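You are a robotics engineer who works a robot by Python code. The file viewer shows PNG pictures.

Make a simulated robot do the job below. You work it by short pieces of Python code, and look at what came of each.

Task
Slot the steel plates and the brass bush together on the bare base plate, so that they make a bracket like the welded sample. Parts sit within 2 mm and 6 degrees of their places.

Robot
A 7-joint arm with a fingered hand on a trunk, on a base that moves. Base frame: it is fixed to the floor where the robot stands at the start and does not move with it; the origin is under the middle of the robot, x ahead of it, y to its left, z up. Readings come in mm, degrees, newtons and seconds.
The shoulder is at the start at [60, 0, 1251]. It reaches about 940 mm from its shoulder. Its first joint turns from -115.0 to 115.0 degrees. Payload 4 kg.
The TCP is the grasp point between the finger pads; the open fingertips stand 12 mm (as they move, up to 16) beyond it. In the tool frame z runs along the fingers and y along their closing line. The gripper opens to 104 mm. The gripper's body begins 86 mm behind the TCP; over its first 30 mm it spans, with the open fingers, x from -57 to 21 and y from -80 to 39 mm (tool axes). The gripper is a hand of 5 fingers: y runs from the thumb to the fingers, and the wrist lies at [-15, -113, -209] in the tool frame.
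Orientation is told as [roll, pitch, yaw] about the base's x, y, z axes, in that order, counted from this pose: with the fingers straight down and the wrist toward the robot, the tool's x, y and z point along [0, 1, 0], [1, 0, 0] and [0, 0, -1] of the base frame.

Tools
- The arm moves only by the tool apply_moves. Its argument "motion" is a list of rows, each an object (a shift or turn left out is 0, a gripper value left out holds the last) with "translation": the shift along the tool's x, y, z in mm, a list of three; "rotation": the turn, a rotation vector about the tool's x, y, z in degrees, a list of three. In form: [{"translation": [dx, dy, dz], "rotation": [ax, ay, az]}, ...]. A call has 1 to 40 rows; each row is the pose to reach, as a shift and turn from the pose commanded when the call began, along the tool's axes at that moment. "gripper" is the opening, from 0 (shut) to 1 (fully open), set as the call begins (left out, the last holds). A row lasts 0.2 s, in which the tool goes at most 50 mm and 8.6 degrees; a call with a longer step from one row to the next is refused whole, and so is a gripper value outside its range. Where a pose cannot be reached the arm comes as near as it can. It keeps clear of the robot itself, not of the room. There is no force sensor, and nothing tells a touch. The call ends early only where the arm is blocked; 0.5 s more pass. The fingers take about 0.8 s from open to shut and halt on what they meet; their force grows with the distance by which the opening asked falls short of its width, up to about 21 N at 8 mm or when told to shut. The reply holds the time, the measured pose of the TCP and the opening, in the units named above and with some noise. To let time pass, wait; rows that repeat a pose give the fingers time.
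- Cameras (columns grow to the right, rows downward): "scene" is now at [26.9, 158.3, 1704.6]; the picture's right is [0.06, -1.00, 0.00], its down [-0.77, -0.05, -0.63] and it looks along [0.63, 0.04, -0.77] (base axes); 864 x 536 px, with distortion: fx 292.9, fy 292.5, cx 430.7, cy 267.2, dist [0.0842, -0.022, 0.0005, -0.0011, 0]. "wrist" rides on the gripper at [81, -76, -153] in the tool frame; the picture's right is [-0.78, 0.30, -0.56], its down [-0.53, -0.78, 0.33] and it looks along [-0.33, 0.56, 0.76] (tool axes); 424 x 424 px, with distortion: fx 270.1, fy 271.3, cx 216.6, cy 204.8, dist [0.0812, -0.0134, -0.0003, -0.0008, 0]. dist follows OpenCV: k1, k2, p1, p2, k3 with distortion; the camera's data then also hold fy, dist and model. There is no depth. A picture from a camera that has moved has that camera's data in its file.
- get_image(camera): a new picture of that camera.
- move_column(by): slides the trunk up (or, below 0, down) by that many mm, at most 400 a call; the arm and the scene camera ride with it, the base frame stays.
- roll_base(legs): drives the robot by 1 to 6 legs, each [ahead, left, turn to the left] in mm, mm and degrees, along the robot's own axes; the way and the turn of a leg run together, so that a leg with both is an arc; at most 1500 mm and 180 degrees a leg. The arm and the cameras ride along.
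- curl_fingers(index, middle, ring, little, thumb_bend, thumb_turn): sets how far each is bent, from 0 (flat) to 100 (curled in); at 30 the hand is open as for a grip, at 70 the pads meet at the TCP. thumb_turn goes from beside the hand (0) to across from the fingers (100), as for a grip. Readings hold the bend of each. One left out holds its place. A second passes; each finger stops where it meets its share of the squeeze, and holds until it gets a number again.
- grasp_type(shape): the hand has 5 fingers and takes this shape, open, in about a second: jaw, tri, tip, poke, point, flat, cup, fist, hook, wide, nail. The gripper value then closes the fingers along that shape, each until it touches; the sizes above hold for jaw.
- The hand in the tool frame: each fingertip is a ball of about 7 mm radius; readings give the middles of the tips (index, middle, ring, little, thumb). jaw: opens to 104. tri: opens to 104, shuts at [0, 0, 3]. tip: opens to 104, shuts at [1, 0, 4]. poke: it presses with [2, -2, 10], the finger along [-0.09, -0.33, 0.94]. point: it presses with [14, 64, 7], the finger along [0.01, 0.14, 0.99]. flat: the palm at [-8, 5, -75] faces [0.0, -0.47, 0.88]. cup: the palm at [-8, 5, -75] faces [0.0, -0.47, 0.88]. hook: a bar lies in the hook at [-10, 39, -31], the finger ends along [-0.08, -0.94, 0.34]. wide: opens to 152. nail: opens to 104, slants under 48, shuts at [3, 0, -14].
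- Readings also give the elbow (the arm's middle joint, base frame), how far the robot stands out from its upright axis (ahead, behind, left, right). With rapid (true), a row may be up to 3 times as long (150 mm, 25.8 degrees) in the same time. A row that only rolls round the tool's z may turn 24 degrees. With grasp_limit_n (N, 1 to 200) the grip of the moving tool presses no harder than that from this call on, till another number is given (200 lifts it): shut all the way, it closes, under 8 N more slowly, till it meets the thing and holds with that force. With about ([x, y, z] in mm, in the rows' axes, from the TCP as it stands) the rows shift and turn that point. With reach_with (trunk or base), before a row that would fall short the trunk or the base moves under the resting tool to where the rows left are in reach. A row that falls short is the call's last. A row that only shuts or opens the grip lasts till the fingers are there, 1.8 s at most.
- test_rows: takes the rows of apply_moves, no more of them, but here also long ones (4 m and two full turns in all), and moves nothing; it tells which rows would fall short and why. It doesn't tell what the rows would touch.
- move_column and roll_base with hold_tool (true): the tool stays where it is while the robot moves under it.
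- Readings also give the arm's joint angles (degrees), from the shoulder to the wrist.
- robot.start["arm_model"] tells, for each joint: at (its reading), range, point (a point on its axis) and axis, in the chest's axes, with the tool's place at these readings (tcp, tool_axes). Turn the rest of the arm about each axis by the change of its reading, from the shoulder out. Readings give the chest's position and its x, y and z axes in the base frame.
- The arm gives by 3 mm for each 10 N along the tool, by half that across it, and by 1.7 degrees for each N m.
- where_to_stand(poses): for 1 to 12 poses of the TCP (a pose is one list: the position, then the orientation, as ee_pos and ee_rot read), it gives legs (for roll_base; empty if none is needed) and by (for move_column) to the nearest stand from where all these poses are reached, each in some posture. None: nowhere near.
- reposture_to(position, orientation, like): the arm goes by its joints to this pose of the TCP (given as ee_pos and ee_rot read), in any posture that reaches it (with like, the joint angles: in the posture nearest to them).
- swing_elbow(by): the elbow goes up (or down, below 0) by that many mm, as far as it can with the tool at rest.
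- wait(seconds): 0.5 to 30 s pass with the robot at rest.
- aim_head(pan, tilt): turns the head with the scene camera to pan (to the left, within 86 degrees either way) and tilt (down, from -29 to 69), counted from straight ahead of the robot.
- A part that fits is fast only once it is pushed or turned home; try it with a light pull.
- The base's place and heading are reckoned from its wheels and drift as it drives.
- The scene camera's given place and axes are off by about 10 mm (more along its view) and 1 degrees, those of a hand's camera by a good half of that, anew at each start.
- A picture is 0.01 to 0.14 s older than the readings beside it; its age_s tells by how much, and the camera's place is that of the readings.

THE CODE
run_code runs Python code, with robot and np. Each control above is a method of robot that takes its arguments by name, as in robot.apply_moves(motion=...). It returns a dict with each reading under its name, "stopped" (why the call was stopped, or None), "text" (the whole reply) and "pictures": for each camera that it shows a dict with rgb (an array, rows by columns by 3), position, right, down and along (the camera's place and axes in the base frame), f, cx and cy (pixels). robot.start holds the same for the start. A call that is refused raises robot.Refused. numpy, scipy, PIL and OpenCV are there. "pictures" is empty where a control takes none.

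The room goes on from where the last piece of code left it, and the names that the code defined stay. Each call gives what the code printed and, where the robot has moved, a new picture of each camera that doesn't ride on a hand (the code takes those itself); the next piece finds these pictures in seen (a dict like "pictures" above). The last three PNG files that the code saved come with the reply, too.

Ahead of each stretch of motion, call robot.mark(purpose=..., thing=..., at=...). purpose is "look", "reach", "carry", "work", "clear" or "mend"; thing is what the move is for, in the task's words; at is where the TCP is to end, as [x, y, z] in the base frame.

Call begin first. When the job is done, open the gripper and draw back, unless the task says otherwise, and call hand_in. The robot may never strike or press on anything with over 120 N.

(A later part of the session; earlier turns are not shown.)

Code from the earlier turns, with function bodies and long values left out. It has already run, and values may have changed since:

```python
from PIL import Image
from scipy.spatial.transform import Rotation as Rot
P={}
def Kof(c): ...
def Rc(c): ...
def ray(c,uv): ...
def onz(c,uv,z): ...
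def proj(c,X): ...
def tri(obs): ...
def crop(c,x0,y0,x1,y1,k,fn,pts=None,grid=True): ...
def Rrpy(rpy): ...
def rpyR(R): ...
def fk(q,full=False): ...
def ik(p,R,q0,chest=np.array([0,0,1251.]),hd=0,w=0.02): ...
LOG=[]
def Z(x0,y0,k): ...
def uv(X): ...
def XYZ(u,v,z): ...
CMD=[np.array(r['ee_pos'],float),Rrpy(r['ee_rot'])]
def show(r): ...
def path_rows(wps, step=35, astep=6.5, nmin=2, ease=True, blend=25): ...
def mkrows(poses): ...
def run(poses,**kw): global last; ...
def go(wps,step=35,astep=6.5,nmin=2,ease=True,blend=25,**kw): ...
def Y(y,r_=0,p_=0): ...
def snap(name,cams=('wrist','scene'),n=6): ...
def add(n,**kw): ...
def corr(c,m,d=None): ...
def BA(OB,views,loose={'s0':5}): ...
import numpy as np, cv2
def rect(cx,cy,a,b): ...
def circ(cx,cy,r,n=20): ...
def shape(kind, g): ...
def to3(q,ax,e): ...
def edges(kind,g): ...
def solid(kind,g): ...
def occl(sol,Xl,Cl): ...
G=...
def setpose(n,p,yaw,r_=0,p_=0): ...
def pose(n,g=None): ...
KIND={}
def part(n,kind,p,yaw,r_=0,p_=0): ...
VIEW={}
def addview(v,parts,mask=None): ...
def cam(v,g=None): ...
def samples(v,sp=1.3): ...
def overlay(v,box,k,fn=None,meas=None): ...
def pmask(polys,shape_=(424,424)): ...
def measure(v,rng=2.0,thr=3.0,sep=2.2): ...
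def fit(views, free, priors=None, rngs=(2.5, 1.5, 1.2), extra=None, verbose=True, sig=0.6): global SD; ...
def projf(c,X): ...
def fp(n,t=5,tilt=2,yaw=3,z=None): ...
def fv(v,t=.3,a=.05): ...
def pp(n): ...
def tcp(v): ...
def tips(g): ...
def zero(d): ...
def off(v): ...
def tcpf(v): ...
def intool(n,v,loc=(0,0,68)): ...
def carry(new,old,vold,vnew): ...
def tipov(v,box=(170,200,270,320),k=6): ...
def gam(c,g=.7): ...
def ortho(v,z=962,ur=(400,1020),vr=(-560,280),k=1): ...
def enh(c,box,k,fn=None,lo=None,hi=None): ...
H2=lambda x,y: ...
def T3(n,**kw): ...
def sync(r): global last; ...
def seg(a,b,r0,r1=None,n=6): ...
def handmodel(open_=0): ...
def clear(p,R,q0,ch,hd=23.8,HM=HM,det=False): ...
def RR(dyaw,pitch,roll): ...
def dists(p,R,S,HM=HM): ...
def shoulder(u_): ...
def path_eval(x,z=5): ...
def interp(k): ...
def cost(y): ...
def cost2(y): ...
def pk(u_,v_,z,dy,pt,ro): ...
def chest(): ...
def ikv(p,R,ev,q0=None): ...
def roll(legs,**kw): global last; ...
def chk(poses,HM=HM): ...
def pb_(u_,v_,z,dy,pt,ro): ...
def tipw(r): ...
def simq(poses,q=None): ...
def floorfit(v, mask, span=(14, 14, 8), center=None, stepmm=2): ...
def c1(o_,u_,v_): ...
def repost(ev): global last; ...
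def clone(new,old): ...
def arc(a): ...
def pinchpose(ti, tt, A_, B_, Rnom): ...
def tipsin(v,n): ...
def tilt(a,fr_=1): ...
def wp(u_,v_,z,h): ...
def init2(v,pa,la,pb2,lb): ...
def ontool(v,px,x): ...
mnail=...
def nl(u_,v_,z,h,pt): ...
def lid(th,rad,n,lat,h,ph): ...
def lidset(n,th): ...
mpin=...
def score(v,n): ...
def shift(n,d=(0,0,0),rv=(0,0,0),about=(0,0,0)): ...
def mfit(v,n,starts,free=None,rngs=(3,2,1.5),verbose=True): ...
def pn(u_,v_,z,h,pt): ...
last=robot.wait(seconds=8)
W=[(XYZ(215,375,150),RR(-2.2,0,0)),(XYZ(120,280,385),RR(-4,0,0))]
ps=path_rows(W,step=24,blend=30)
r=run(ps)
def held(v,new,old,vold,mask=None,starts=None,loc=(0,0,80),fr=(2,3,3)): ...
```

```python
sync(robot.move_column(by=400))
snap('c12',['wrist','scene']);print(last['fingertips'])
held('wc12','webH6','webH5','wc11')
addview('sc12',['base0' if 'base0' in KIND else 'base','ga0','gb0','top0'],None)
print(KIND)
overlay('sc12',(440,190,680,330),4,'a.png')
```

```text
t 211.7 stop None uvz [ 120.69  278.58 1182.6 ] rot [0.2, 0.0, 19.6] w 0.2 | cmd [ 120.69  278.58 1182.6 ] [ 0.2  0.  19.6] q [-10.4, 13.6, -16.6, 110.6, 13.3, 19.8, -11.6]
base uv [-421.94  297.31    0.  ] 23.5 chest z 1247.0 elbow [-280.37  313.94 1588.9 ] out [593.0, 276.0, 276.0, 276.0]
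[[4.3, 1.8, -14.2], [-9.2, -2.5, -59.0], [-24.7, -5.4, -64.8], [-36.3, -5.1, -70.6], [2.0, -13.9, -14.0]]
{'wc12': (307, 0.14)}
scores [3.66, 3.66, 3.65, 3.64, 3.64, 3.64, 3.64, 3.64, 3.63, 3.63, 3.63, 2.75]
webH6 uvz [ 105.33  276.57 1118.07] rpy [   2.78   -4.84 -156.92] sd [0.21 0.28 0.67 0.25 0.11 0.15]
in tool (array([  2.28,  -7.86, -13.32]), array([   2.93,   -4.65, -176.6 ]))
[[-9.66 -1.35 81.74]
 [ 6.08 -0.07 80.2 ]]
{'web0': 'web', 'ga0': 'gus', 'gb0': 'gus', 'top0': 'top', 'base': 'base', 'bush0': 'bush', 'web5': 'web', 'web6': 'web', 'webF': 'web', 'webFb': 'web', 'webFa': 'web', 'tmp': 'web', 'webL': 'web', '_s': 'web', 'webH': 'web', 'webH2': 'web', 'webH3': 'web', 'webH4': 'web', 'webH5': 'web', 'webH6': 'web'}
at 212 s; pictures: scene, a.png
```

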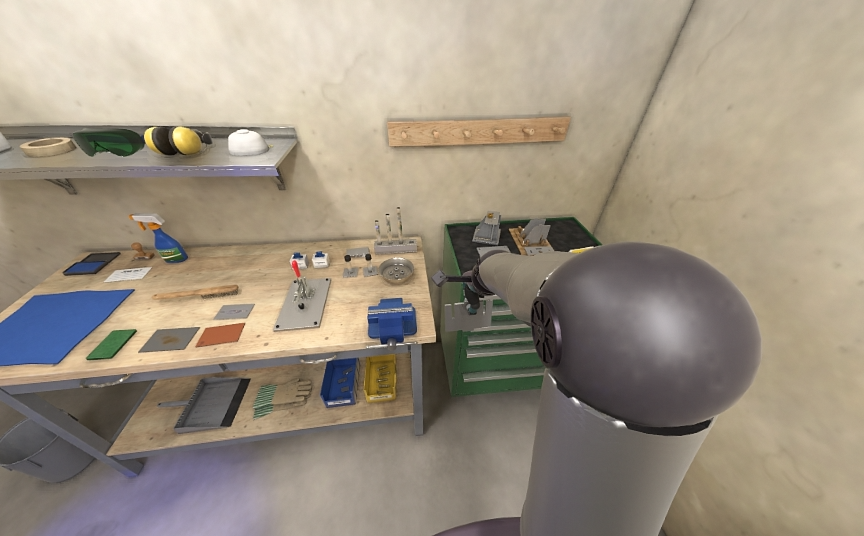

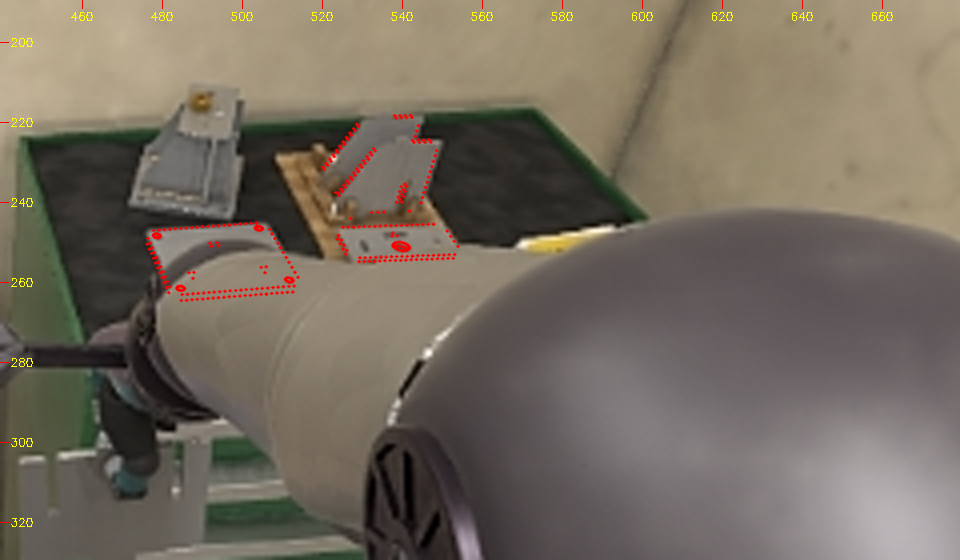

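```python
b0=uv(np.r_[last['robot x, y, heading'][:2],0]);leg=[85-b0[0],-12-b0[1],0];print(leg)
robot.mark(purpose="carry",thing="web plate (steel plate)",at=list(CMD[0]+XYZ(leg[0],leg[1],0)))
sync(robot.roll_base(legs=[[float(x) for x in leg]]));print(last['stopped'])
snap('c13',['wrist','scene']);print(last['fingertips'])
held('wc13','webH7','webH6','wc12')
VIEW['wc13']['parts']=['webH7','base','ga0','gb0','top0']
overlay('wc13',(0,0,424,424),2.4,'a.png')
```

```text
[np.float64(506.9444648058845), np.float64(-309.3087261075189), 0]
t 215.4 stop None uvz [ 633.02  -34.8  1184.3 ] rot [0.3, 0.2, 19.3] w 0.2 | cmd [ 633.02  -34.8  1184.3 ] [ 0.3  0.2 19.3] q [-10.5, 13.6, -16.6, 110.5, 13.3, 19.9, -11.6]
base uv [ 87.09 -13.12   0.  ] 22.8 chest z 1247.7 elbow [ 227.15    2.53 1589.6 ] out [594.0, 276.0, 276.0, 276.0]
None
[[4.3, 1.8, -14.2], [-9.2, -2.5, -59.0], [-24.7, -5.4, -64.8], [-36.3, -5.1, -70.6], [2.0, -13.9, -14.0]]
{'wc13': (308, 0.1)}
scores [4.08, 4.08, 4.08, 4.08, 4.08, 4.07, 4.07, 4.07, 4.07, 3.22, 3.18, 3.17]
webH7 uvz [ 617.35  -36.62 1118.55] rpy [   2.8    -4.87 -156.92] sd [0.21 0.25 0.67 0.22 0.11 0.14]
in tool (array([  2.27,  -7.81, -13.3 ]), array([   2.95,   -4.77, -176.28]))
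[[-9.61 -1.32 81.78]
 [ 6.13 -0.12 80.2 ]]
at 215 s; pictures: scene, a.png
```

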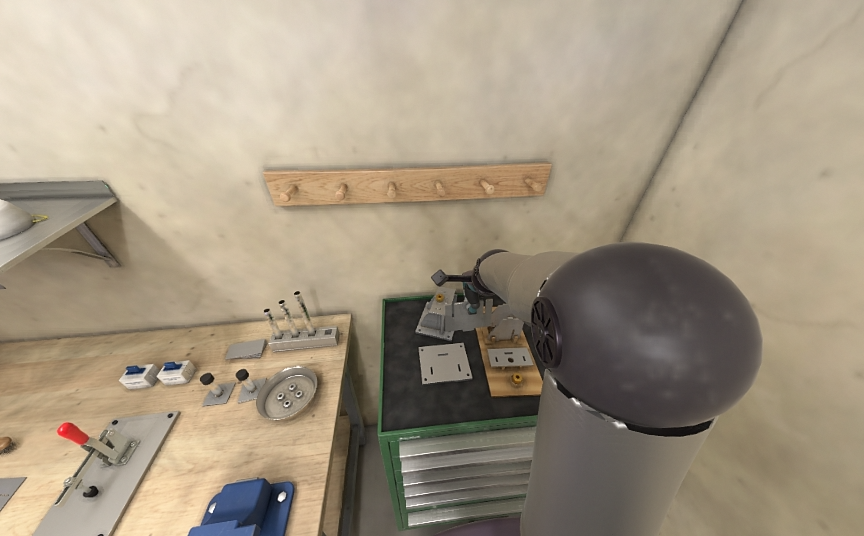

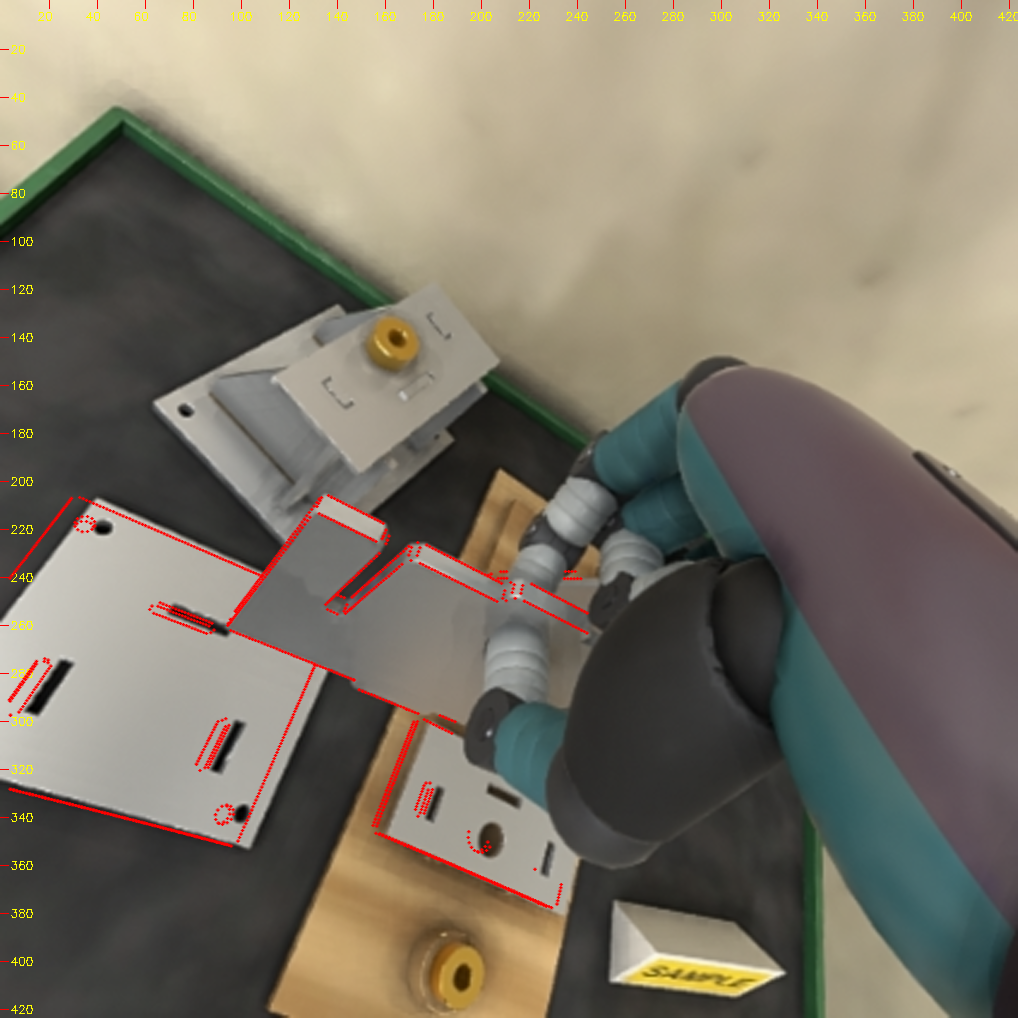

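```python
c=cam('wc13')
for n in ['base','top0','ga0','gb0','bush0','web0']: clone(n+'_old',n)
pb,Rb_=pose('base');pt_,Rt_=pose('top0')
A=onz(c,[(42,219),(100,338.5)],pb[2]);print((A-pb)@Rb_)
print((onz(c,[(204,349.5)],pt_[2])-pt_)@Rt_)
print({k:round(v,2) for k,v in G.items() if '.' not in k and not re.match(r'[ws]c?\d',k)} if 're' in globals() else {k:round(v,2) for k,v in G.items() if '.' not in k and not (k[0] in 'ws' and '_' in k)})
```

```text
[[ 25.95  52.37   0.  ]
 [-72.13 -66.34   0.  ]]
[[-23.4   -7.09   0.  ]]
{'t': 5, 'H': np.float64(89.68), 'd': 40, 'sw': np.float64(5.82), 'ch': 1.5, 'cs': 1.5, 'th': np.float64(5.9), 'bd': np.float64(7.18), 'Ww': 120, 'wtt': np.float64(24.23), 'wbt': np.float64(29.85), 'whs': np.float64(44.59), 'gtt': np.float64(16.88), 'gbt': np.float64(24.5), 'gty': np.float64(20.76), 'gby': np.float64(51.0), 'ghs': np.float64(44.76), 'gF': 75, 'gB': 25, 'gh': np.float64(16.05), 'gT': np.float64(39.15), 'tcx': np.float64(-11.86), 'tD': 58, 'tW': 120, 'tsw': 5.6, 'tsl': 24.6, 'tgy': np.float64(18.93), 'tgl': 16.6, 'thx': np.float64(22.86), 'thy': np.float64(-0.07), 'thr': np.float64(8.31), 'tt': 5, 'bcx': np.float64(-25.02), 'bD': 120, 'bW': 140, 'bsw': 5.6, 'bsl': np.float64(30.57), 'bgy': np.float64(48.37), 'bgl': np.float64(23.84), 'bhi': np.float64(10.86), 'bhr': np.float64(3.96), 'bt': 8, 'uR': np.float64(11.85), 'ur': np.float64(5.06), 'uh': 8, 'mw0': np.float64(3.62), 'ms0': np.float64(1.83), 'mw1': np.float64(2.0), 'ms1': np.float64(0.86), 'mw2': np.float64(2.89), 'ms2': np.float64(3.76), 'mw3': np.float64(0.2), 'ms3': np.float64(-0.25), 'mw4': np.float64(-0.21), 'ms4': np.float64(0.82), 'mw5': np.float64(-0.33), 'ms5': np.float64(0.26)}
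at 215 s; pictures: none, as the robot has not moved
```

```python
def moveall(d,dyaw=0,about=None,names=('base','top0','ga0','gb0','bush0','web0')):
    Rz=Rot.from_euler('z',dyaw,degrees=True).as_matrix();about=pose('base')[0] if about is None else about
    for n in names:
        p,R=pose(n);q=about+Rz@(p-about)+d;G[n+'.x'],G[n+'.y'],G[n+'.z']=q;G[n+'.rz']+=dyaw
moveall(Rb_@[1.8,-7.0,0])
VIEW['wc13']['parts']=['webH7','base','top0']
mpin2=mpin|pmask([[(230,365),(300,423),(423,423),(423,300)]])
mh=pmask([[(188,340),(190,292),(200,288),(200,266),(206,258),(222,257),(229,266),(229,292),(246,262),(243,240),(236,232),(232,245),(212,240),(213,215),(235,178),(300,143),(423,190),(423,423),(385,423),(325,335),(255,368),(232,345)]])
VIEW['wc13']['mask']=mh
fit(['wc13'],{**fp('base',5,0,2),**fp('top0',5,0,2)},rngs=(4,3,2,1.5));pp('base');pp('base_old');pp('top0');pp('top0_old')
overlay('wc13',(0,180,280,424),3.8,'a.png')
```

```text
{'wc13': (764, 0.08)}
base uvz [648.84  20.47 968.86] rpy [ 0.    0.   23.22] sd [0.05 0.06 0.23 0.   0.   0.06]
base_old uvz [647.03  28.36 968.21] rpy [ 0.    0.   24.06] sd [0 0 0 0 0 0]
top0 uvz [ 620.42 -168.24  987.47] rpy [ 0.    0.   19.63] sd [0.49 0.71 1.22 0.   0.   0.28]
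top0_old uvz [ 621.84 -162.64  983.09] rpy [ 0.    0.   20.22] sd [0 0 0 0 0 0]
at 215 s; pictures: a.png
```

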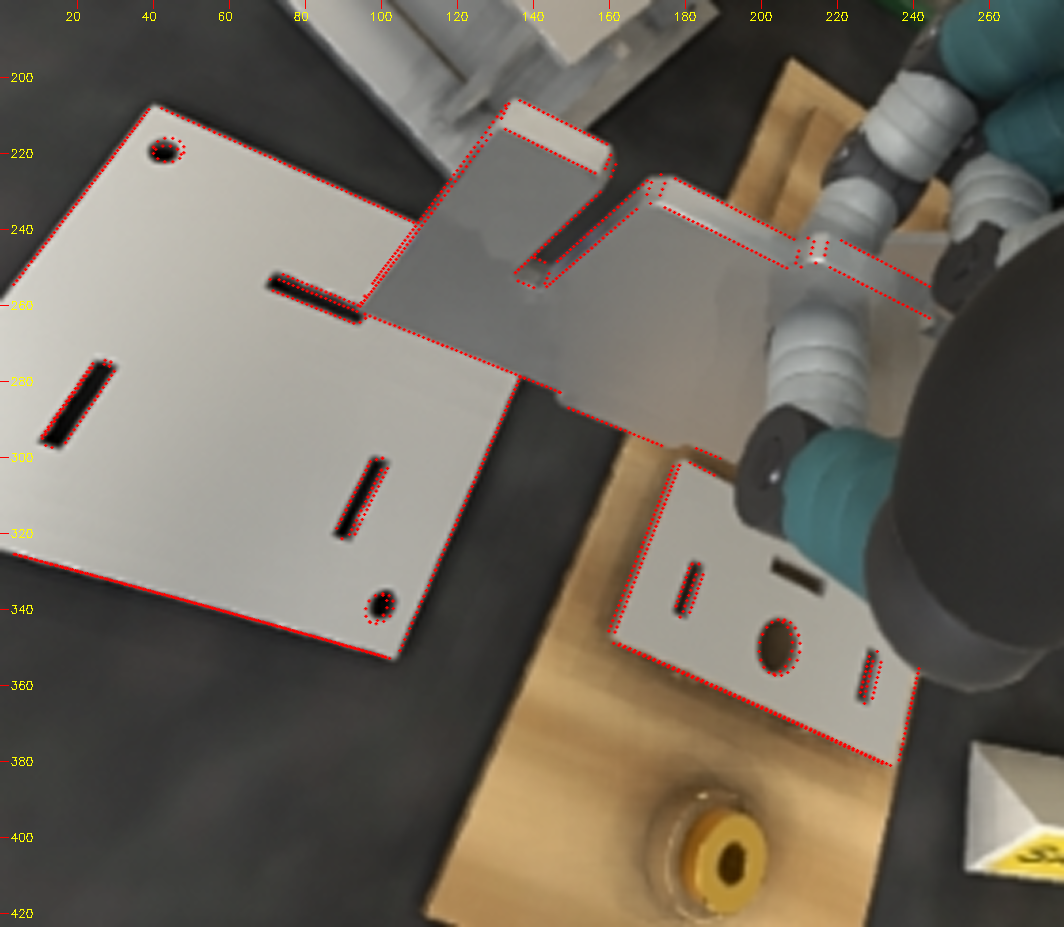

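```python
def T(p,R): M=np.eye(4);M[:3,:3]=R;M[:3,3]=p;return M
def grip(n,v): return np.linalg.inv(T(*tcpf(v)))@T(*pose(n))
def onbase(loc,yaw=0,b='base'):
    p,R=pose(b);return T(p+R@np.array(loc,float),R@Rot.from_euler('z',yaw,degrees=True).as_matrix())
def toolfor(Tp,Gp): M=Tp@np.linalg.inv(Gp);return M[:3,3],M[:3,:3]
Gw=grip('webH7','wc13')
g1=toolfor(onbase((0,0,70),180),Gw);g2=toolfor(onbase((0,0,21),180),Gw);print(uv(g2[0]),rpyR(g2[1]))
ps=path_rows([g1,g2],step=20,blend=25);print(len(ps),simq(ps[::2])[0])
robot.mark(purpose="carry",thing="web plate (steel plate) into the base plate's long slot",at=list(toolfor(onbase((0,0,0),180),Gw)[0]))
r=run(ps)
snap('d1',['wrist','scene']);print(r['fingertips'])
held('wd1','webH8','webH7','wc13',mask=mh)
VIEW['wd1']['parts']=['webH8','base']
overlay('wd1',(0,150,290,424),3.6,'a.png')
```

```text
[ 657.55   18.31 1057.12] [ 3.27 -4.56 19.25]
10 [ -0.1  31.    3.  114.4  21.5  -7.6 -15.6]
t 218.5 stop None uvz [ 656.08   17.98 1056.7 ] rot [3.2, -4.9, 19.1] w 0.2 | cmd [ 657.55   18.31 1057.12] [ 3.27 -4.56 19.25] q [-0.4, 31.2, 2.7, 115.2, 18.6, -8.8, -12.6]
[[4.3, 1.8, -14.2], [-9.2, -2.5, -59.0], [-24.7, -5.4, -64.8], [-36.3, -5.1, -70.6], [2.0, -13.9, -14.0]]
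{'wd1': (305, 0.1)}
scores [3.86, 3.86, 3.86, 3.86, 3.86, 3.86, 3.86, 3.86, 3.86, 3.85, 3.16, 2.29]
webH8 uvz [645.78  19.14 990.49] rpy [   0.87   -1.16 -155.16] sd [0.24 0.22 0.63 0.19 0.11 0.13]
in tool (array([  2.23,  -7.66, -13.18]), array([   3.55,   -6.14, -174.62]))
[[-9.45 -1.05 82.12]
 [ 6.29 -0.35 80.17]]
at 218 s; pictures: scene, a.png
```

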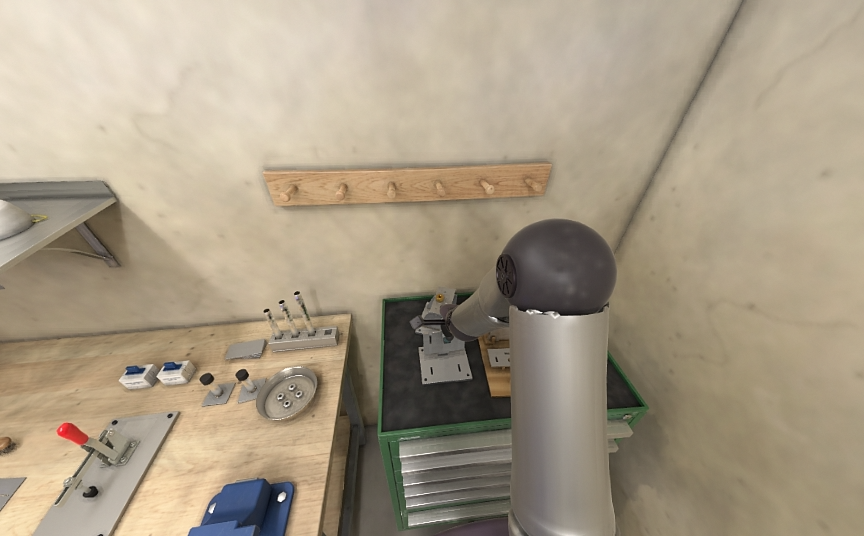

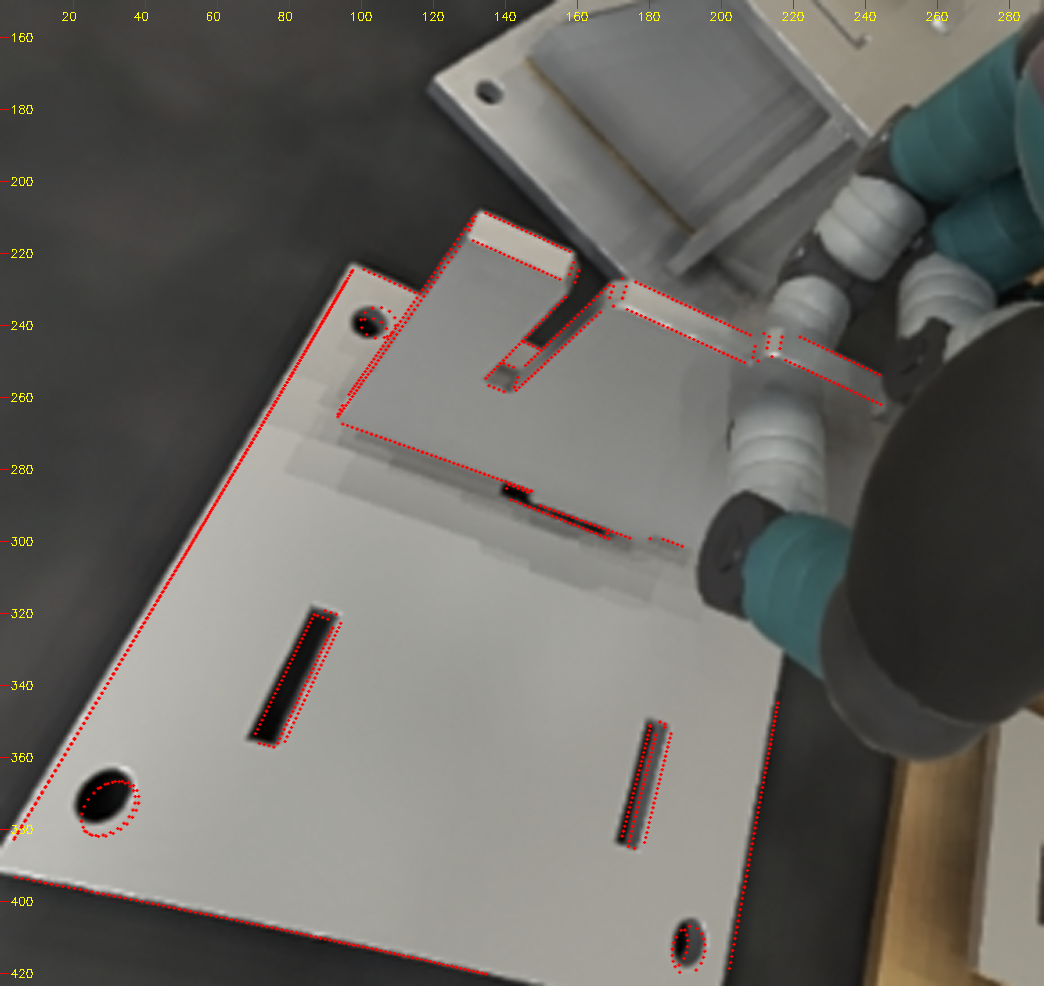

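```python
clone('base13','base');VIEW['wc13']['parts']=['webH7','base13']
fit(['wd1'],fp('base',3,0,2),rngs=(3,2,1.5));pp('base')
fr={**fp('base',3,1,2),**fp('base13',3,1,2),**fp('webH8',2,2,2),**fp('webH7',2,2,2),'bcx':1,'bD':1,'bW':1,'bgy':1,'bgl':1,'bsl':.5,'bsw':.3,'bhi':1,'bhr':.5,'d':.3}
fit(['wd1','wc13'],fr,rngs=(2,1.5,1.2),verbose=2);pp('base');pp('base13')
def rel(n,loc=(0,0,0),b='base',yaw=0):
    M=np.linalg.inv(T(*pose(b)))@T(*pose(n));R=M[:3,:3]@Rot.from_euler('z',-yaw,degrees=True).as_matrix()
    return (M[:3,3]+M[:3,:3]@np.array(loc,float)).round(2),Rot.from_matrix(R).as_euler('xyz',degrees=True).round(2)
print(rel('webH8',(0,0,-7),yaw=180))
overlay('wd1',(0,200,230,424),4.5,'a.png')
```

```text
{'wd1': (861, 0.08)}
base uvz [648.97  21.43 968.77] rpy [ 0.    0.   23.15] sd [0.03 0.04 0.12 0.   0.   0.04]
{'wd1': (838, 0.07), 'wc13': (710, 0.08)}
base.x=586.63(0.30), base.y=278.42(0.12), base.z=968.62(0.71), base.rz=23.14(0.04), base.rx=-0.00(0.20), base.ry=0.05(0.35), base13.x=586.87(0.28), base13.y=277.48(0.12), base13.z=968.62(1.07), base13.rz=23.24(0.07), base13.rx=0.03(0.45), base13.ry=-0.12(0.42), webH8.x=584.58(0.29), webH8.y=275.05(0.24), webH8.z=990.51(0.70), webH8.rz=-155.18(0.13), webH8.rx=0.87(0.19), webH8.ry=-1.16(0.12), webH7.x=580.78(0.24), webH7.y=212.56(0.28), webH7.z=1118.48(0.71), webH7.rz=-156.92(0.14), webH7.rx=2.81(0.22), webH7.ry=-4.88(0.12), bcx=-24.98(0.17), bD=120.13(0.38), bW=140.05(0.40), bgy=48.46(0.25), bgl=23.75(0.30), bsl=30.61(0.39), bsw=5.54(0.12), bhi=10.76(0.14), bhr=4.04(0.17), d=39.99(0.11)
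base uvz [648.99  21.41 968.62] rpy [-0.    0.05 23.14] sd [0.3  0.12 0.71 0.2  0.35 0.04]
base13 uvz [648.84  20.45 968.62] rpy [ 0.03 -0.12 23.24] sd [0.28 0.12 1.07 0.45 0.42 0.07]
(array([-3.36, -2.4 , 14.88]), array([-0.87,  1.11,  1.68]))
at 218 s; pictures: a.png
```

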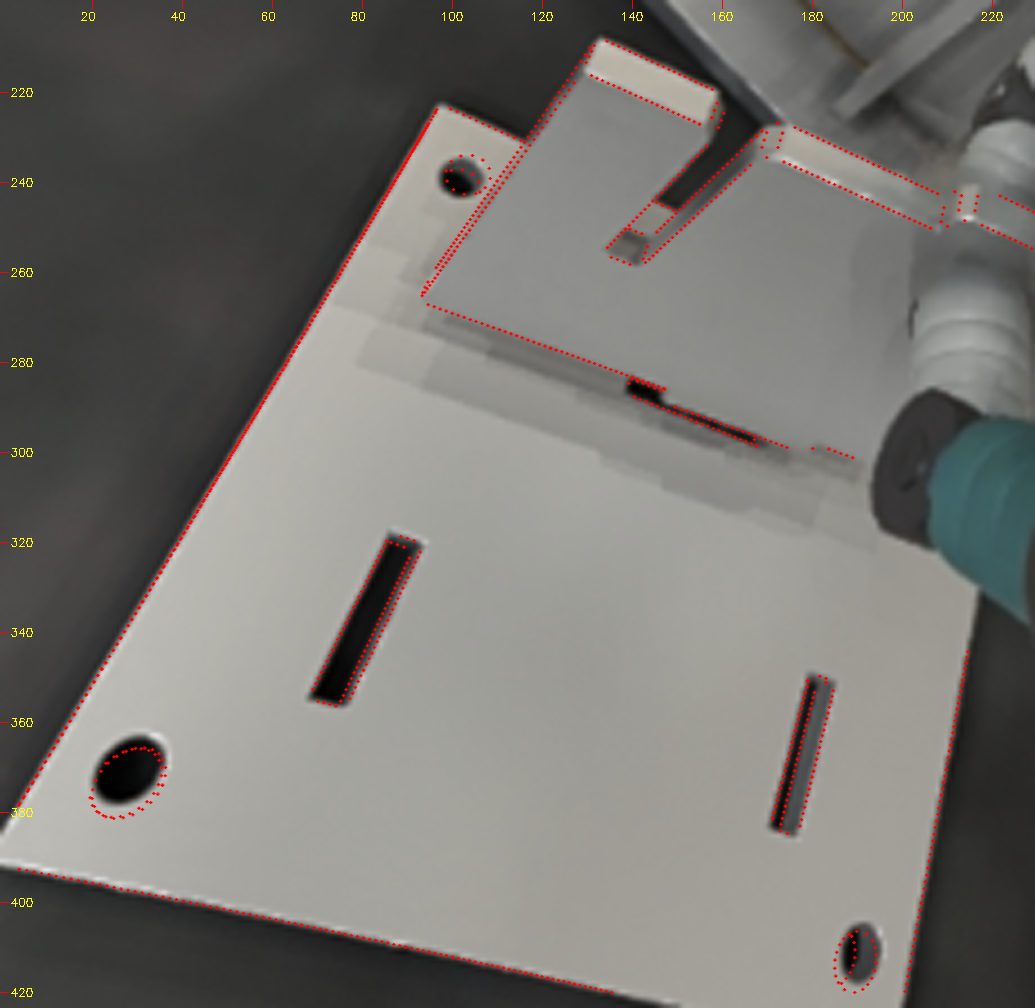

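```python
def corrto(n,loc,target,yaw=0,b='base',k=(1,1,1)):
    # commanded tool pose that brings point loc of part n to target (in b), removing k parts of its tilt/yaw error
    pl,e=rel(n,loc,b,yaw);pb,Rb=pose(b);D=Rb@Rot.from_euler('xyz',e*np.array(k),degrees=True).as_matrix().T@Rb.T
    X=pb+Rb@pl;return pb+Rb@np.array(target,float)+D@(CMD[0]-X),D@CMD[1]
g1=corrto('webH8',(0,0,-7),(0,0,9),180,k=(.6,.6,1));g2=corrto('webH8',(0,0,-7),(0,0,3),180,k=(.6,.6,1))
r=go([g1,g2],step=4,blend=3)
snap('d2',['wrist']);print(r['fingertips'])
def refit(v,new,old,vold,others=('base',),mask=None,loc=(0,0,80),starts=None):
    held(v,new,old,vold,mask=mh if mask is None else mask,loc=loc,starts=starts or [((0,0,0),(0,a,b),loc) for a in(-1,1) for b in(-1.5,1.5)])
    VIEW[v]['parts']=[new]+list(others);fr=dict(fp(new,2,2,2))
    for o in others: fr.update(fp(o,2,0,1))
    fit([v],fr,rngs=(3,2,1.5,1.2))
refit('wd2','webH9','webH8','wd1');pp('base');print(rel('webH9',(0,0,-7),yaw=180))
overlay('wd2',(60,200,260,400),5,'a.png')
```

```text
t 219.6 stop None uvz [ 657.89   19.37 1043.8 ] rot [3.6, -5.1, 17.6] w 0.2 | cmd [ 660.03   19.68 1045.36] [ 3.85 -5.17 17.51] q [-1.0, 33.2, 2.5, 115.2, 19.6, -11.3, -11.7]
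[[4.3, 1.8, -14.2], [-9.2, -2.5, -59.0], [-24.7, -5.4, -64.8], [-36.3, -5.1, -70.6], [2.0, -13.9, -14.0]]
{'wd2': (305, 0.13)}
scores [3.72, 3.72, 3.71, 3.71]
webH9 uvz [647.44  19.   978.15] rpy [   0.83   -0.56 -156.64] sd [0.25 0.24 0.67 0.2  0.12 0.14]
in tool (array([  2.27,  -7.7 , -13.27]), array([   3.79,   -5.98, -174.63]))
[[-9.5  -1.   82.  ]
 [ 6.24 -0.3  80.1 ]]
{'wd2': (865, 0.11)}
base uvz [648.67  19.89 967.68] rpy [-0.    0.05 23.21] sd [0.03 0.04 0.11 0.   0.   0.04]
(array([-1.31, -1.  ,  3.5 ]), array([-0.83,  0.51,  0.14]))
at 220 s; pictures: scene, a.png
```

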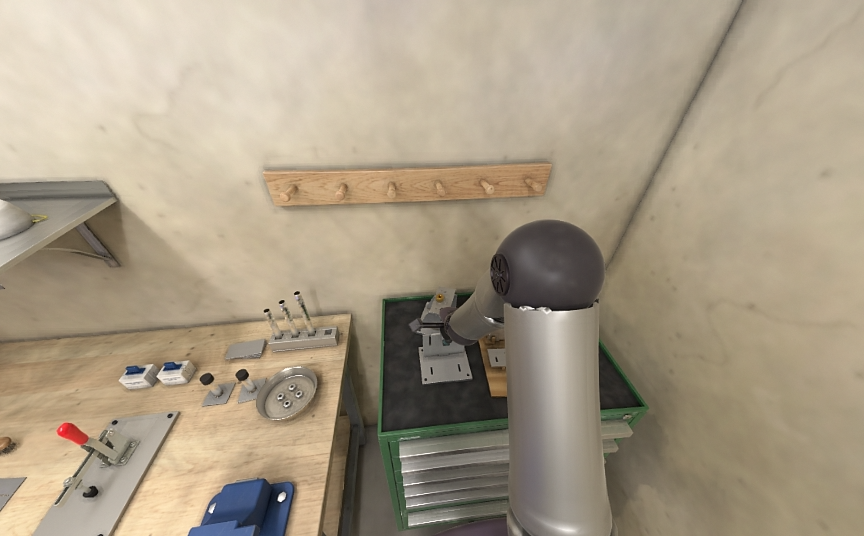

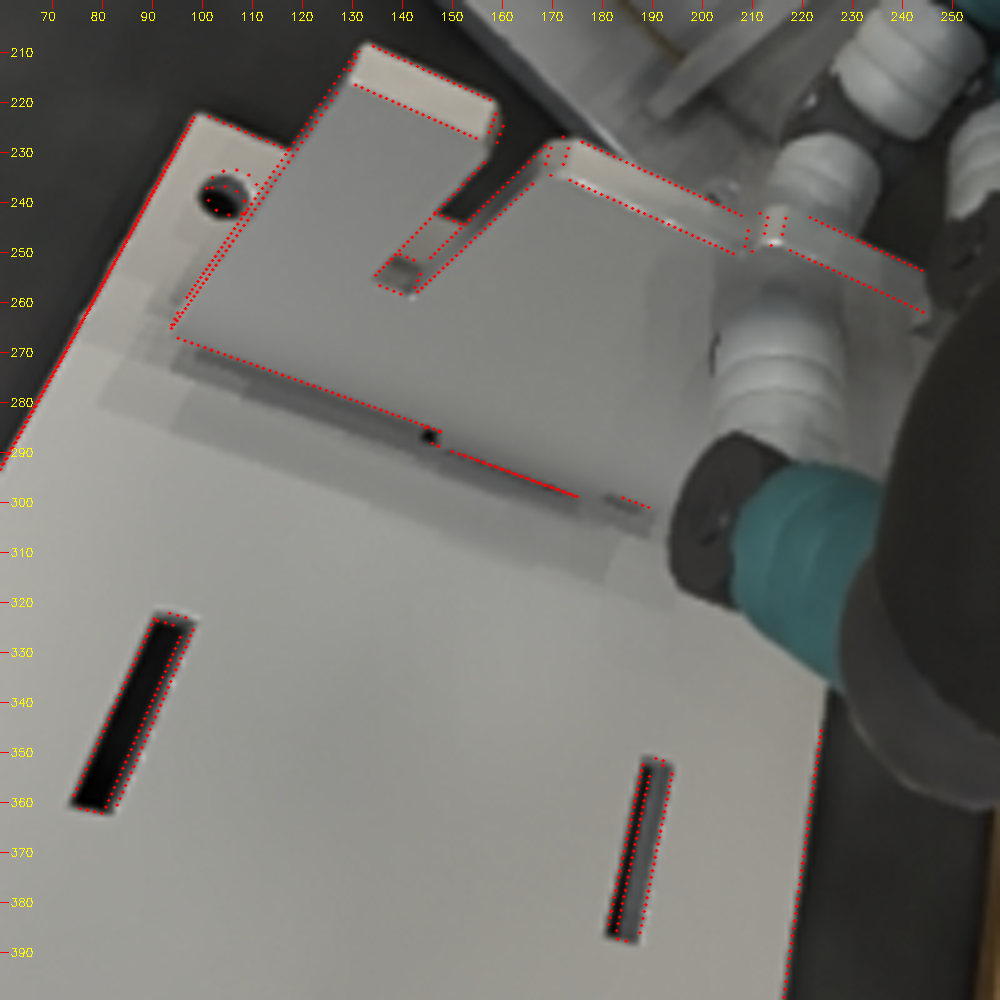

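```python
g2=corrto('webH9',(0,0,-7),(0.1,0.1,1.5),180,k=(0,0,0))
r=go([g2],step=2,nmin=2)
snap('d3',['wrist']);print(r['fingertips'])
refit('wd3','webH10','webH9','wd2');pp('base');print(rel('webH10',(0,0,-7),yaw=180))
overlay('wd3',(80,240,220,330),7,'a.png')
```

```text
t 220.4 stop None uvz [ 658.64   20.35 1042.5 ] rot [3.7, -5.1, 17.6] w 0.2 | cmd [ 661.45   20.77 1043.36] [ 3.85 -5.17 17.51] q [-1.3, 33.6, 2.4, 114.9, 19.8, -11.4, -11.7]
[[4.3, 1.8, -14.2], [-9.2, -2.5, -59.0], [-24.7, -5.4, -64.8], [-36.3, -5.1, -70.6], [2.0, -13.9, -14.0]]
{'wd3': (306, 0.13)}
scores [3.81, 3.81, 3.8, 3.8]
webH10 uvz [649.93  23.58 976.25] rpy [   0.53   -0.68 -156.61] sd [0.24 0.27 0.64 0.23 0.11 0.15]
in tool (array([  2.23,  -7.65, -13.17]), array([   3.65,   -6.04, -174.58]))
[[-9.44 -1.04 82.1 ]
 [ 6.3  -0.35 80.19]]
{'wd3': (808, 0.1)}
base uvz [649.93  23.03 967.74] rpy [-0.    0.05 23.19] sd [0.04 0.04 0.11 0.   0.   0.04]
(array([-0.21,  0.38,  1.52]), array([-0.59,  0.68,  0.1 ]))
at 220 s; pictures: scene, a.png
```

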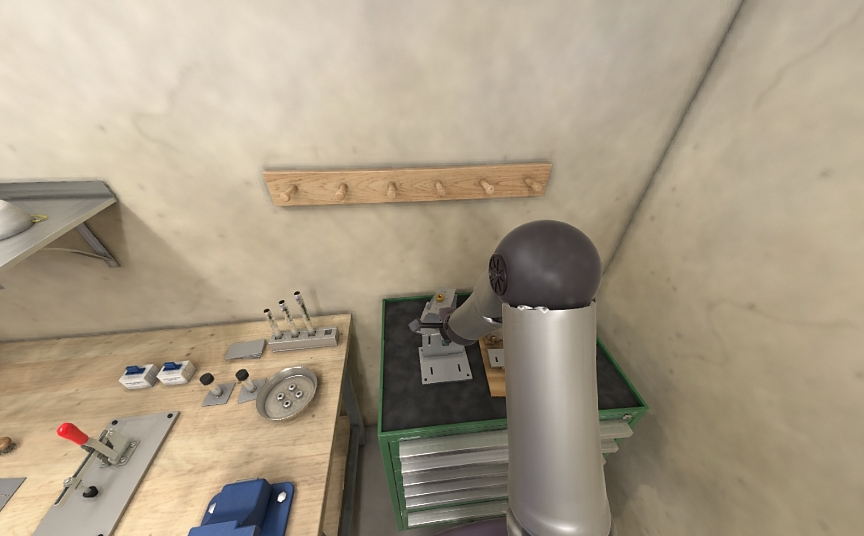

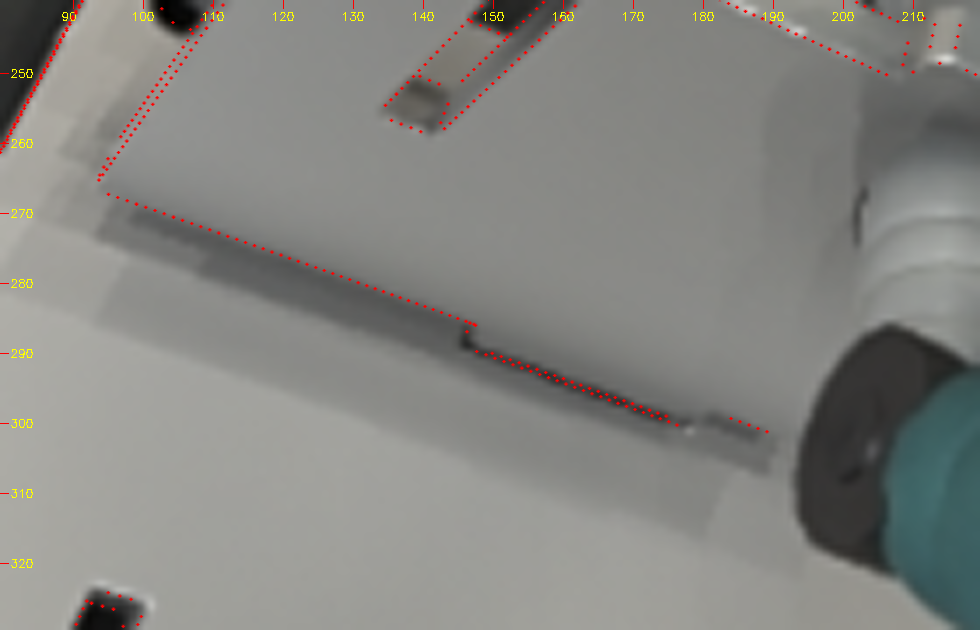

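```python
g2=corrto('webH10',(0,0,-7),(0.05,0.1,-3.2),180,k=(0,0,0))
r=go([g2],step=2,nmin=2)
snap('d4',['wrist']);print(r['fingertips'])
refit('wd4','webH11','webH10','wd3');pp('base');print(rel('webH11',(0,0,-7),yaw=180))
overlay('wd4',(80,200,260,330),5.5,'a.png')
```

```text
t 221.3 stop None uvz [ 658.39   19.27 1037.7 ] rot [3.7, -5.1, 17.6] w 0.2 | cmd [ 661.7    20.49 1038.64] [ 3.85 -5.17 17.51] q [-0.7, 34.3, 2.9, 114.9, 19.4, -12.0, -11.5]
[[4.3, 1.8, -14.2], [-9.2, -2.5, -59.0], [-24.7, -5.4, -64.8], [-36.3, -5.1, -70.6], [2.0, -13.9, -14.0]]
{'wd4': (305, 0.11)}
scores [3.6, 3.6, 3.52, 3.5]
webH11 uvz [648.74  21.39 971.58] rpy [   0.8    -0.58 -156.7 ] sd [0.26 0.29 0.7  0.24 0.12 0.16]
in tool (array([  2.31,  -7.8 , -13.44]), array([   3.85,   -5.97, -174.72]))
[[-9.61 -0.98 81.83]
 [ 6.13 -0.26 79.93]]
{'wd4': (833, 0.11)}
base uvz [648.84  21.44 966.99] rpy [-0.    0.05 23.24] sd [0.04 0.04 0.11 0.   0.   0.04]
(array([-0.22, -0.23, -2.29]), array([-0.88,  0.53,  0.01]))
at 221 s; pictures: scene, a.png
```

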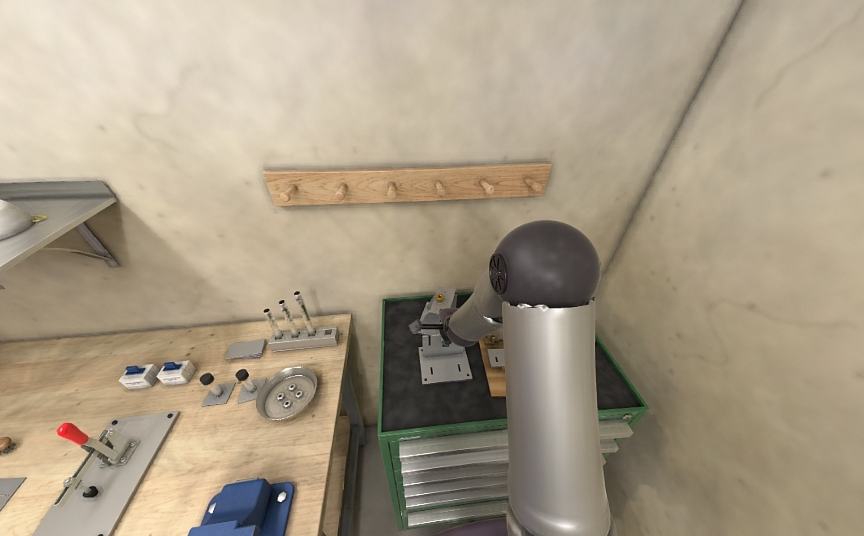

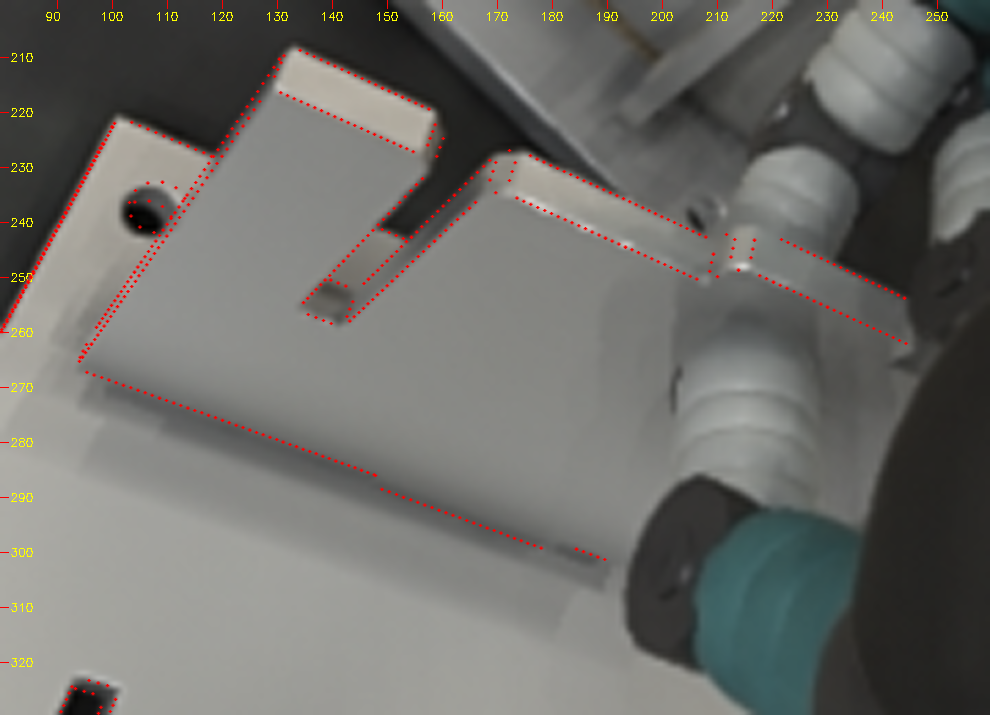

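```python
robot.mark(purpose="work",thing="web plate: press it home in the base plate's slot",at=list(CMD[0]-[0,0,6.5]))
r=go([(CMD[0]+XYZ(.2,.2,-6.5),CMD[1])],step=2.5,nmin=2)
snap('d5',['wrist']);print(r['fingertips'])
refit('wd5','webH12','webH11','wd4');pp('base');print(rel('webH12',(0,0,0),yaw=180))
overlay('wd5',(80,200,260,330),5.5,'a.png')
```

```text
t 222.3 stop None uvz [ 659.78   19.97 1036.2 ] rot [3.6, -5.1, 17.6] w 0.2 | cmd [ 661.9    20.69 1032.14] [ 3.85 -5.17 17.51] q [-0.5, 34.9, 3.1, 114.5, 19.1, -12.5, -11.4]
[[4.3, 1.8, -14.2], [-9.2, -2.5, -59.0], [-24.7, -5.4, -64.8], [-36.3, -5.1, -70.6], [2.0, -13.9, -14.0]]
{'wd5': (305, 0.15)}
scores [3.52, 3.48, 3.44, 3.44]
webH12 uvz [649.23  20.45 971.66] rpy [   0.4    -1.56 -156.8 ] sd [0.26 0.26 0.68 0.23 0.13 0.17]
in tool (array([  2.31,  -7.68, -13.74]), array([   3.43,   -7.2 , -174.81]))
[[-9.48 -1.02 81.73]
 [ 6.21 -0.29 79.5 ]]
{'wd5': (811, 0.12)}
base uvz [649.25  20.17 969.45] rpy [-0.    0.05 23.18] sd [0.04 0.04 0.11 0.   0.   0.04]
(array([0.03, 0.32, 2.17]), array([-0.36,  1.5 ,  0.06]))
at 222 s; pictures: scene, a.png
```

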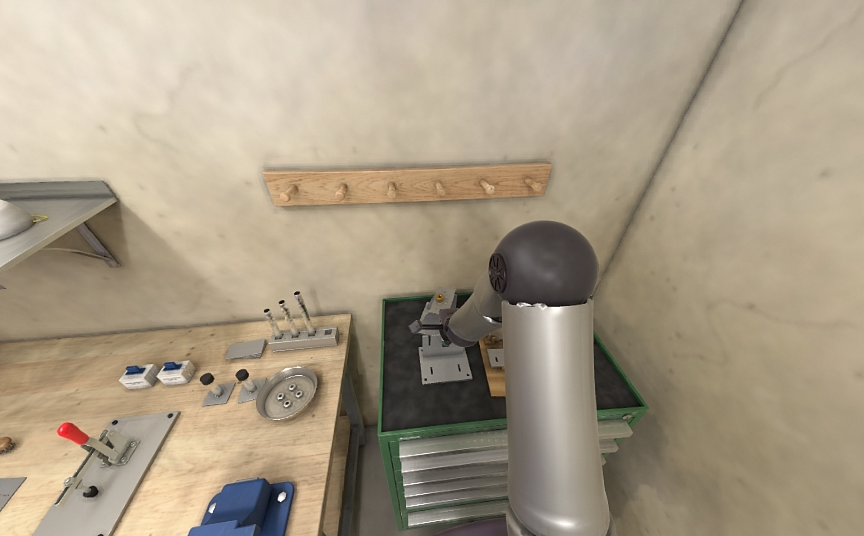

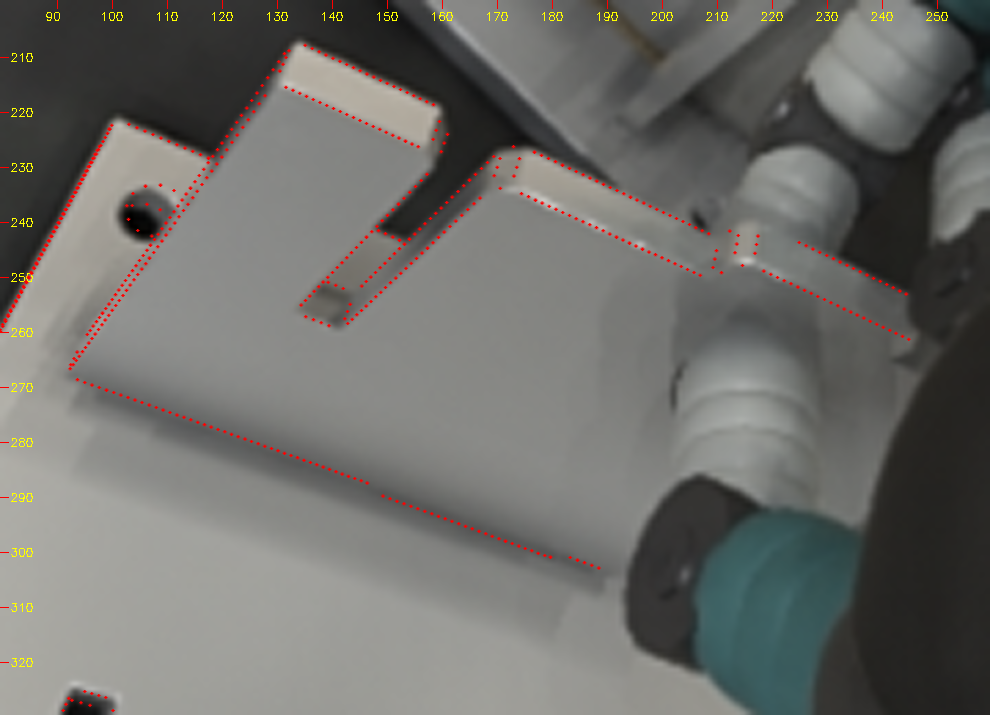

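```python
r=go([(CMD[0]+XYZ(-1.0,0,-3),CMD[1])],step=2.5,nmin=2)
snap('d6',['wrist']);print(r['fingertips'])
refit('wd6','webH13','webH12','wd5');pp('base');print(rel('webH13',(0,0,0),yaw=180))
print('tool over base',tcpf('wd6')[0][2]-G['base.z'])
a=[enh(P[v],(80,245,200,320),4.5,lo=60,hi=190) for v in('wd3','wd4','wd5','wd6')]
Image.fromarray(np.vstack([np.hstack(a[:2]),np.hstack(a[2:])])).save('a.png')
```

```text
t 223.1 stop None uvz [ 661.5    19.66 1035.8 ] rot [3.7, -5.3, 17.5] w 0.2 | cmd [ 660.9    20.69 1029.14] [ 3.85 -5.17 17.51] q [-0.5, 35.2, 3.2, 114.4, 19.1, -12.7, -11.3]
[[4.3, 1.8, -14.2], [-9.2, -2.5, -59.0], [-24.7, -5.4, -64.8], [-36.3, -5.1, -70.6], [2.2, -13.0, -15.2]]
{'wd6': (297, 0.15)}
scores [3.54, 3.48, 3.48, 3.43]
webH13 uvz [648.52  21.11 970.08] rpy [   0.21   -2.06 -156.7 ] sd [0.27 0.3  0.71 0.25 0.14 0.18]
in tool (array([  2.26,  -7.1 , -14.08]), array([   3.3 ,   -7.78, -174.69]))
[[-8.95 -1.13 81.42]
 [ 5.98 -0.47 80.34]]
{'wd6': (799, 0.11)}
base uvz [648.33  20.77 968.25] rpy [-0.    0.05 23.19] sd [0.04 0.04 0.11 0.   0.   0.04]
(array([0.11, 0.38, 2.  ]), array([-0.21,  1.98,  0.09]))
tool over base 68.31255202370949
at 223 s; pictures: scene, a.png
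```

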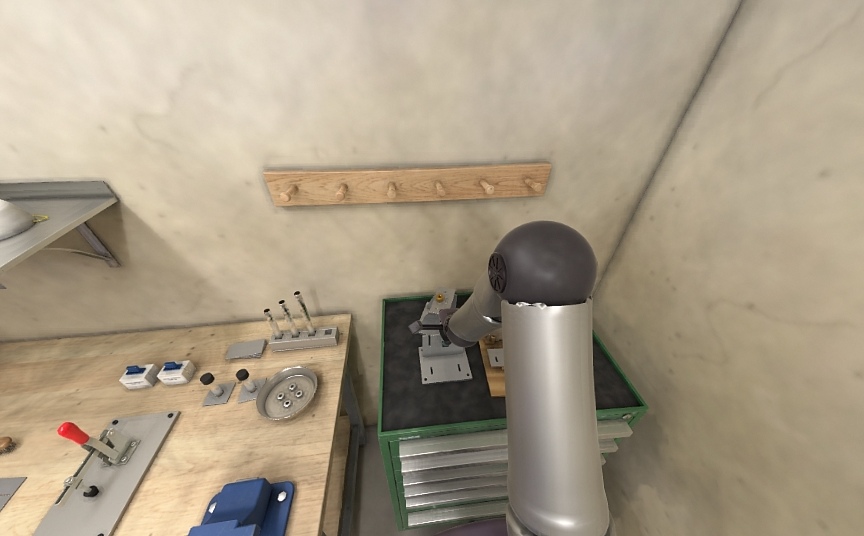

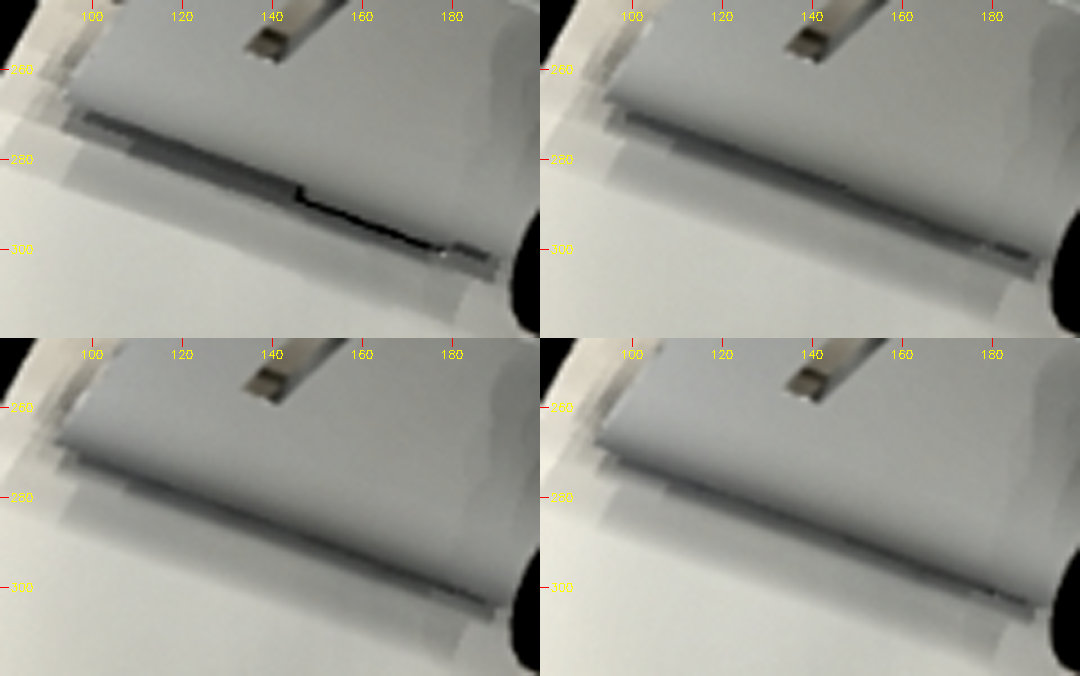

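```python
robot.mark(purpose="clear",thing="web plate (steel plate)",at=list(CMD[0]+XYZ(0,0,55)))
r=go([(CMD[0]+XYZ(-.5,0,6.0),CMD[1])],step=4,nmin=2)
p0=CMD[0].copy();R1=CMD[1].copy()
ps=[(p0,R1)]+path_rows([(p0+XYZ(-3,0,25),R1),(p0+XYZ(-6,-6,52),RR(-4,0,0))],step=14,blend=8)
r=run(ps,gripper=.27)
snap('d7',['wrist','scene']);print(r['fingertips'])
pb,Rb_=pose('base');part('webA','web',pb+[0,0,1],G['base.rz']-180)
addview('wd7',['webA','base'],mnail)
overlay('wd7',(0,150,290,424),3.6,'a.png')
```

```text
t 223.9 stop None uvz [ 658.47   19.45 1035.2 ] rot [3.7, -5.0, 17.6] w 0.2 | cmd [ 660.4    20.69 1035.14] [ 3.85 -5.17 17.51] q [-0.6, 34.7, 3.0, 114.8, 19.2, -12.4, -11.4]
t 226.5 stop None uvz [ 651.83   12.96 1086.2 ] rot [-0.2, 0.0, 19.3] w 28.0 | cmd [ 654.4    14.69 1087.14] [ 0.   0.  19.5] q [-16.2, 27.7, -15.4, 111.8, 22.6, 4.8, -13.4]
[[2.4, 22.1, -13.2], [-9.1, -3.8, -47.2], [-24.6, -7.3, -54.3], [-37.5, -7.7, -62.5], [1.7, -22.4, -15.1]]
at 226 s; pictures: scene, a.png
```

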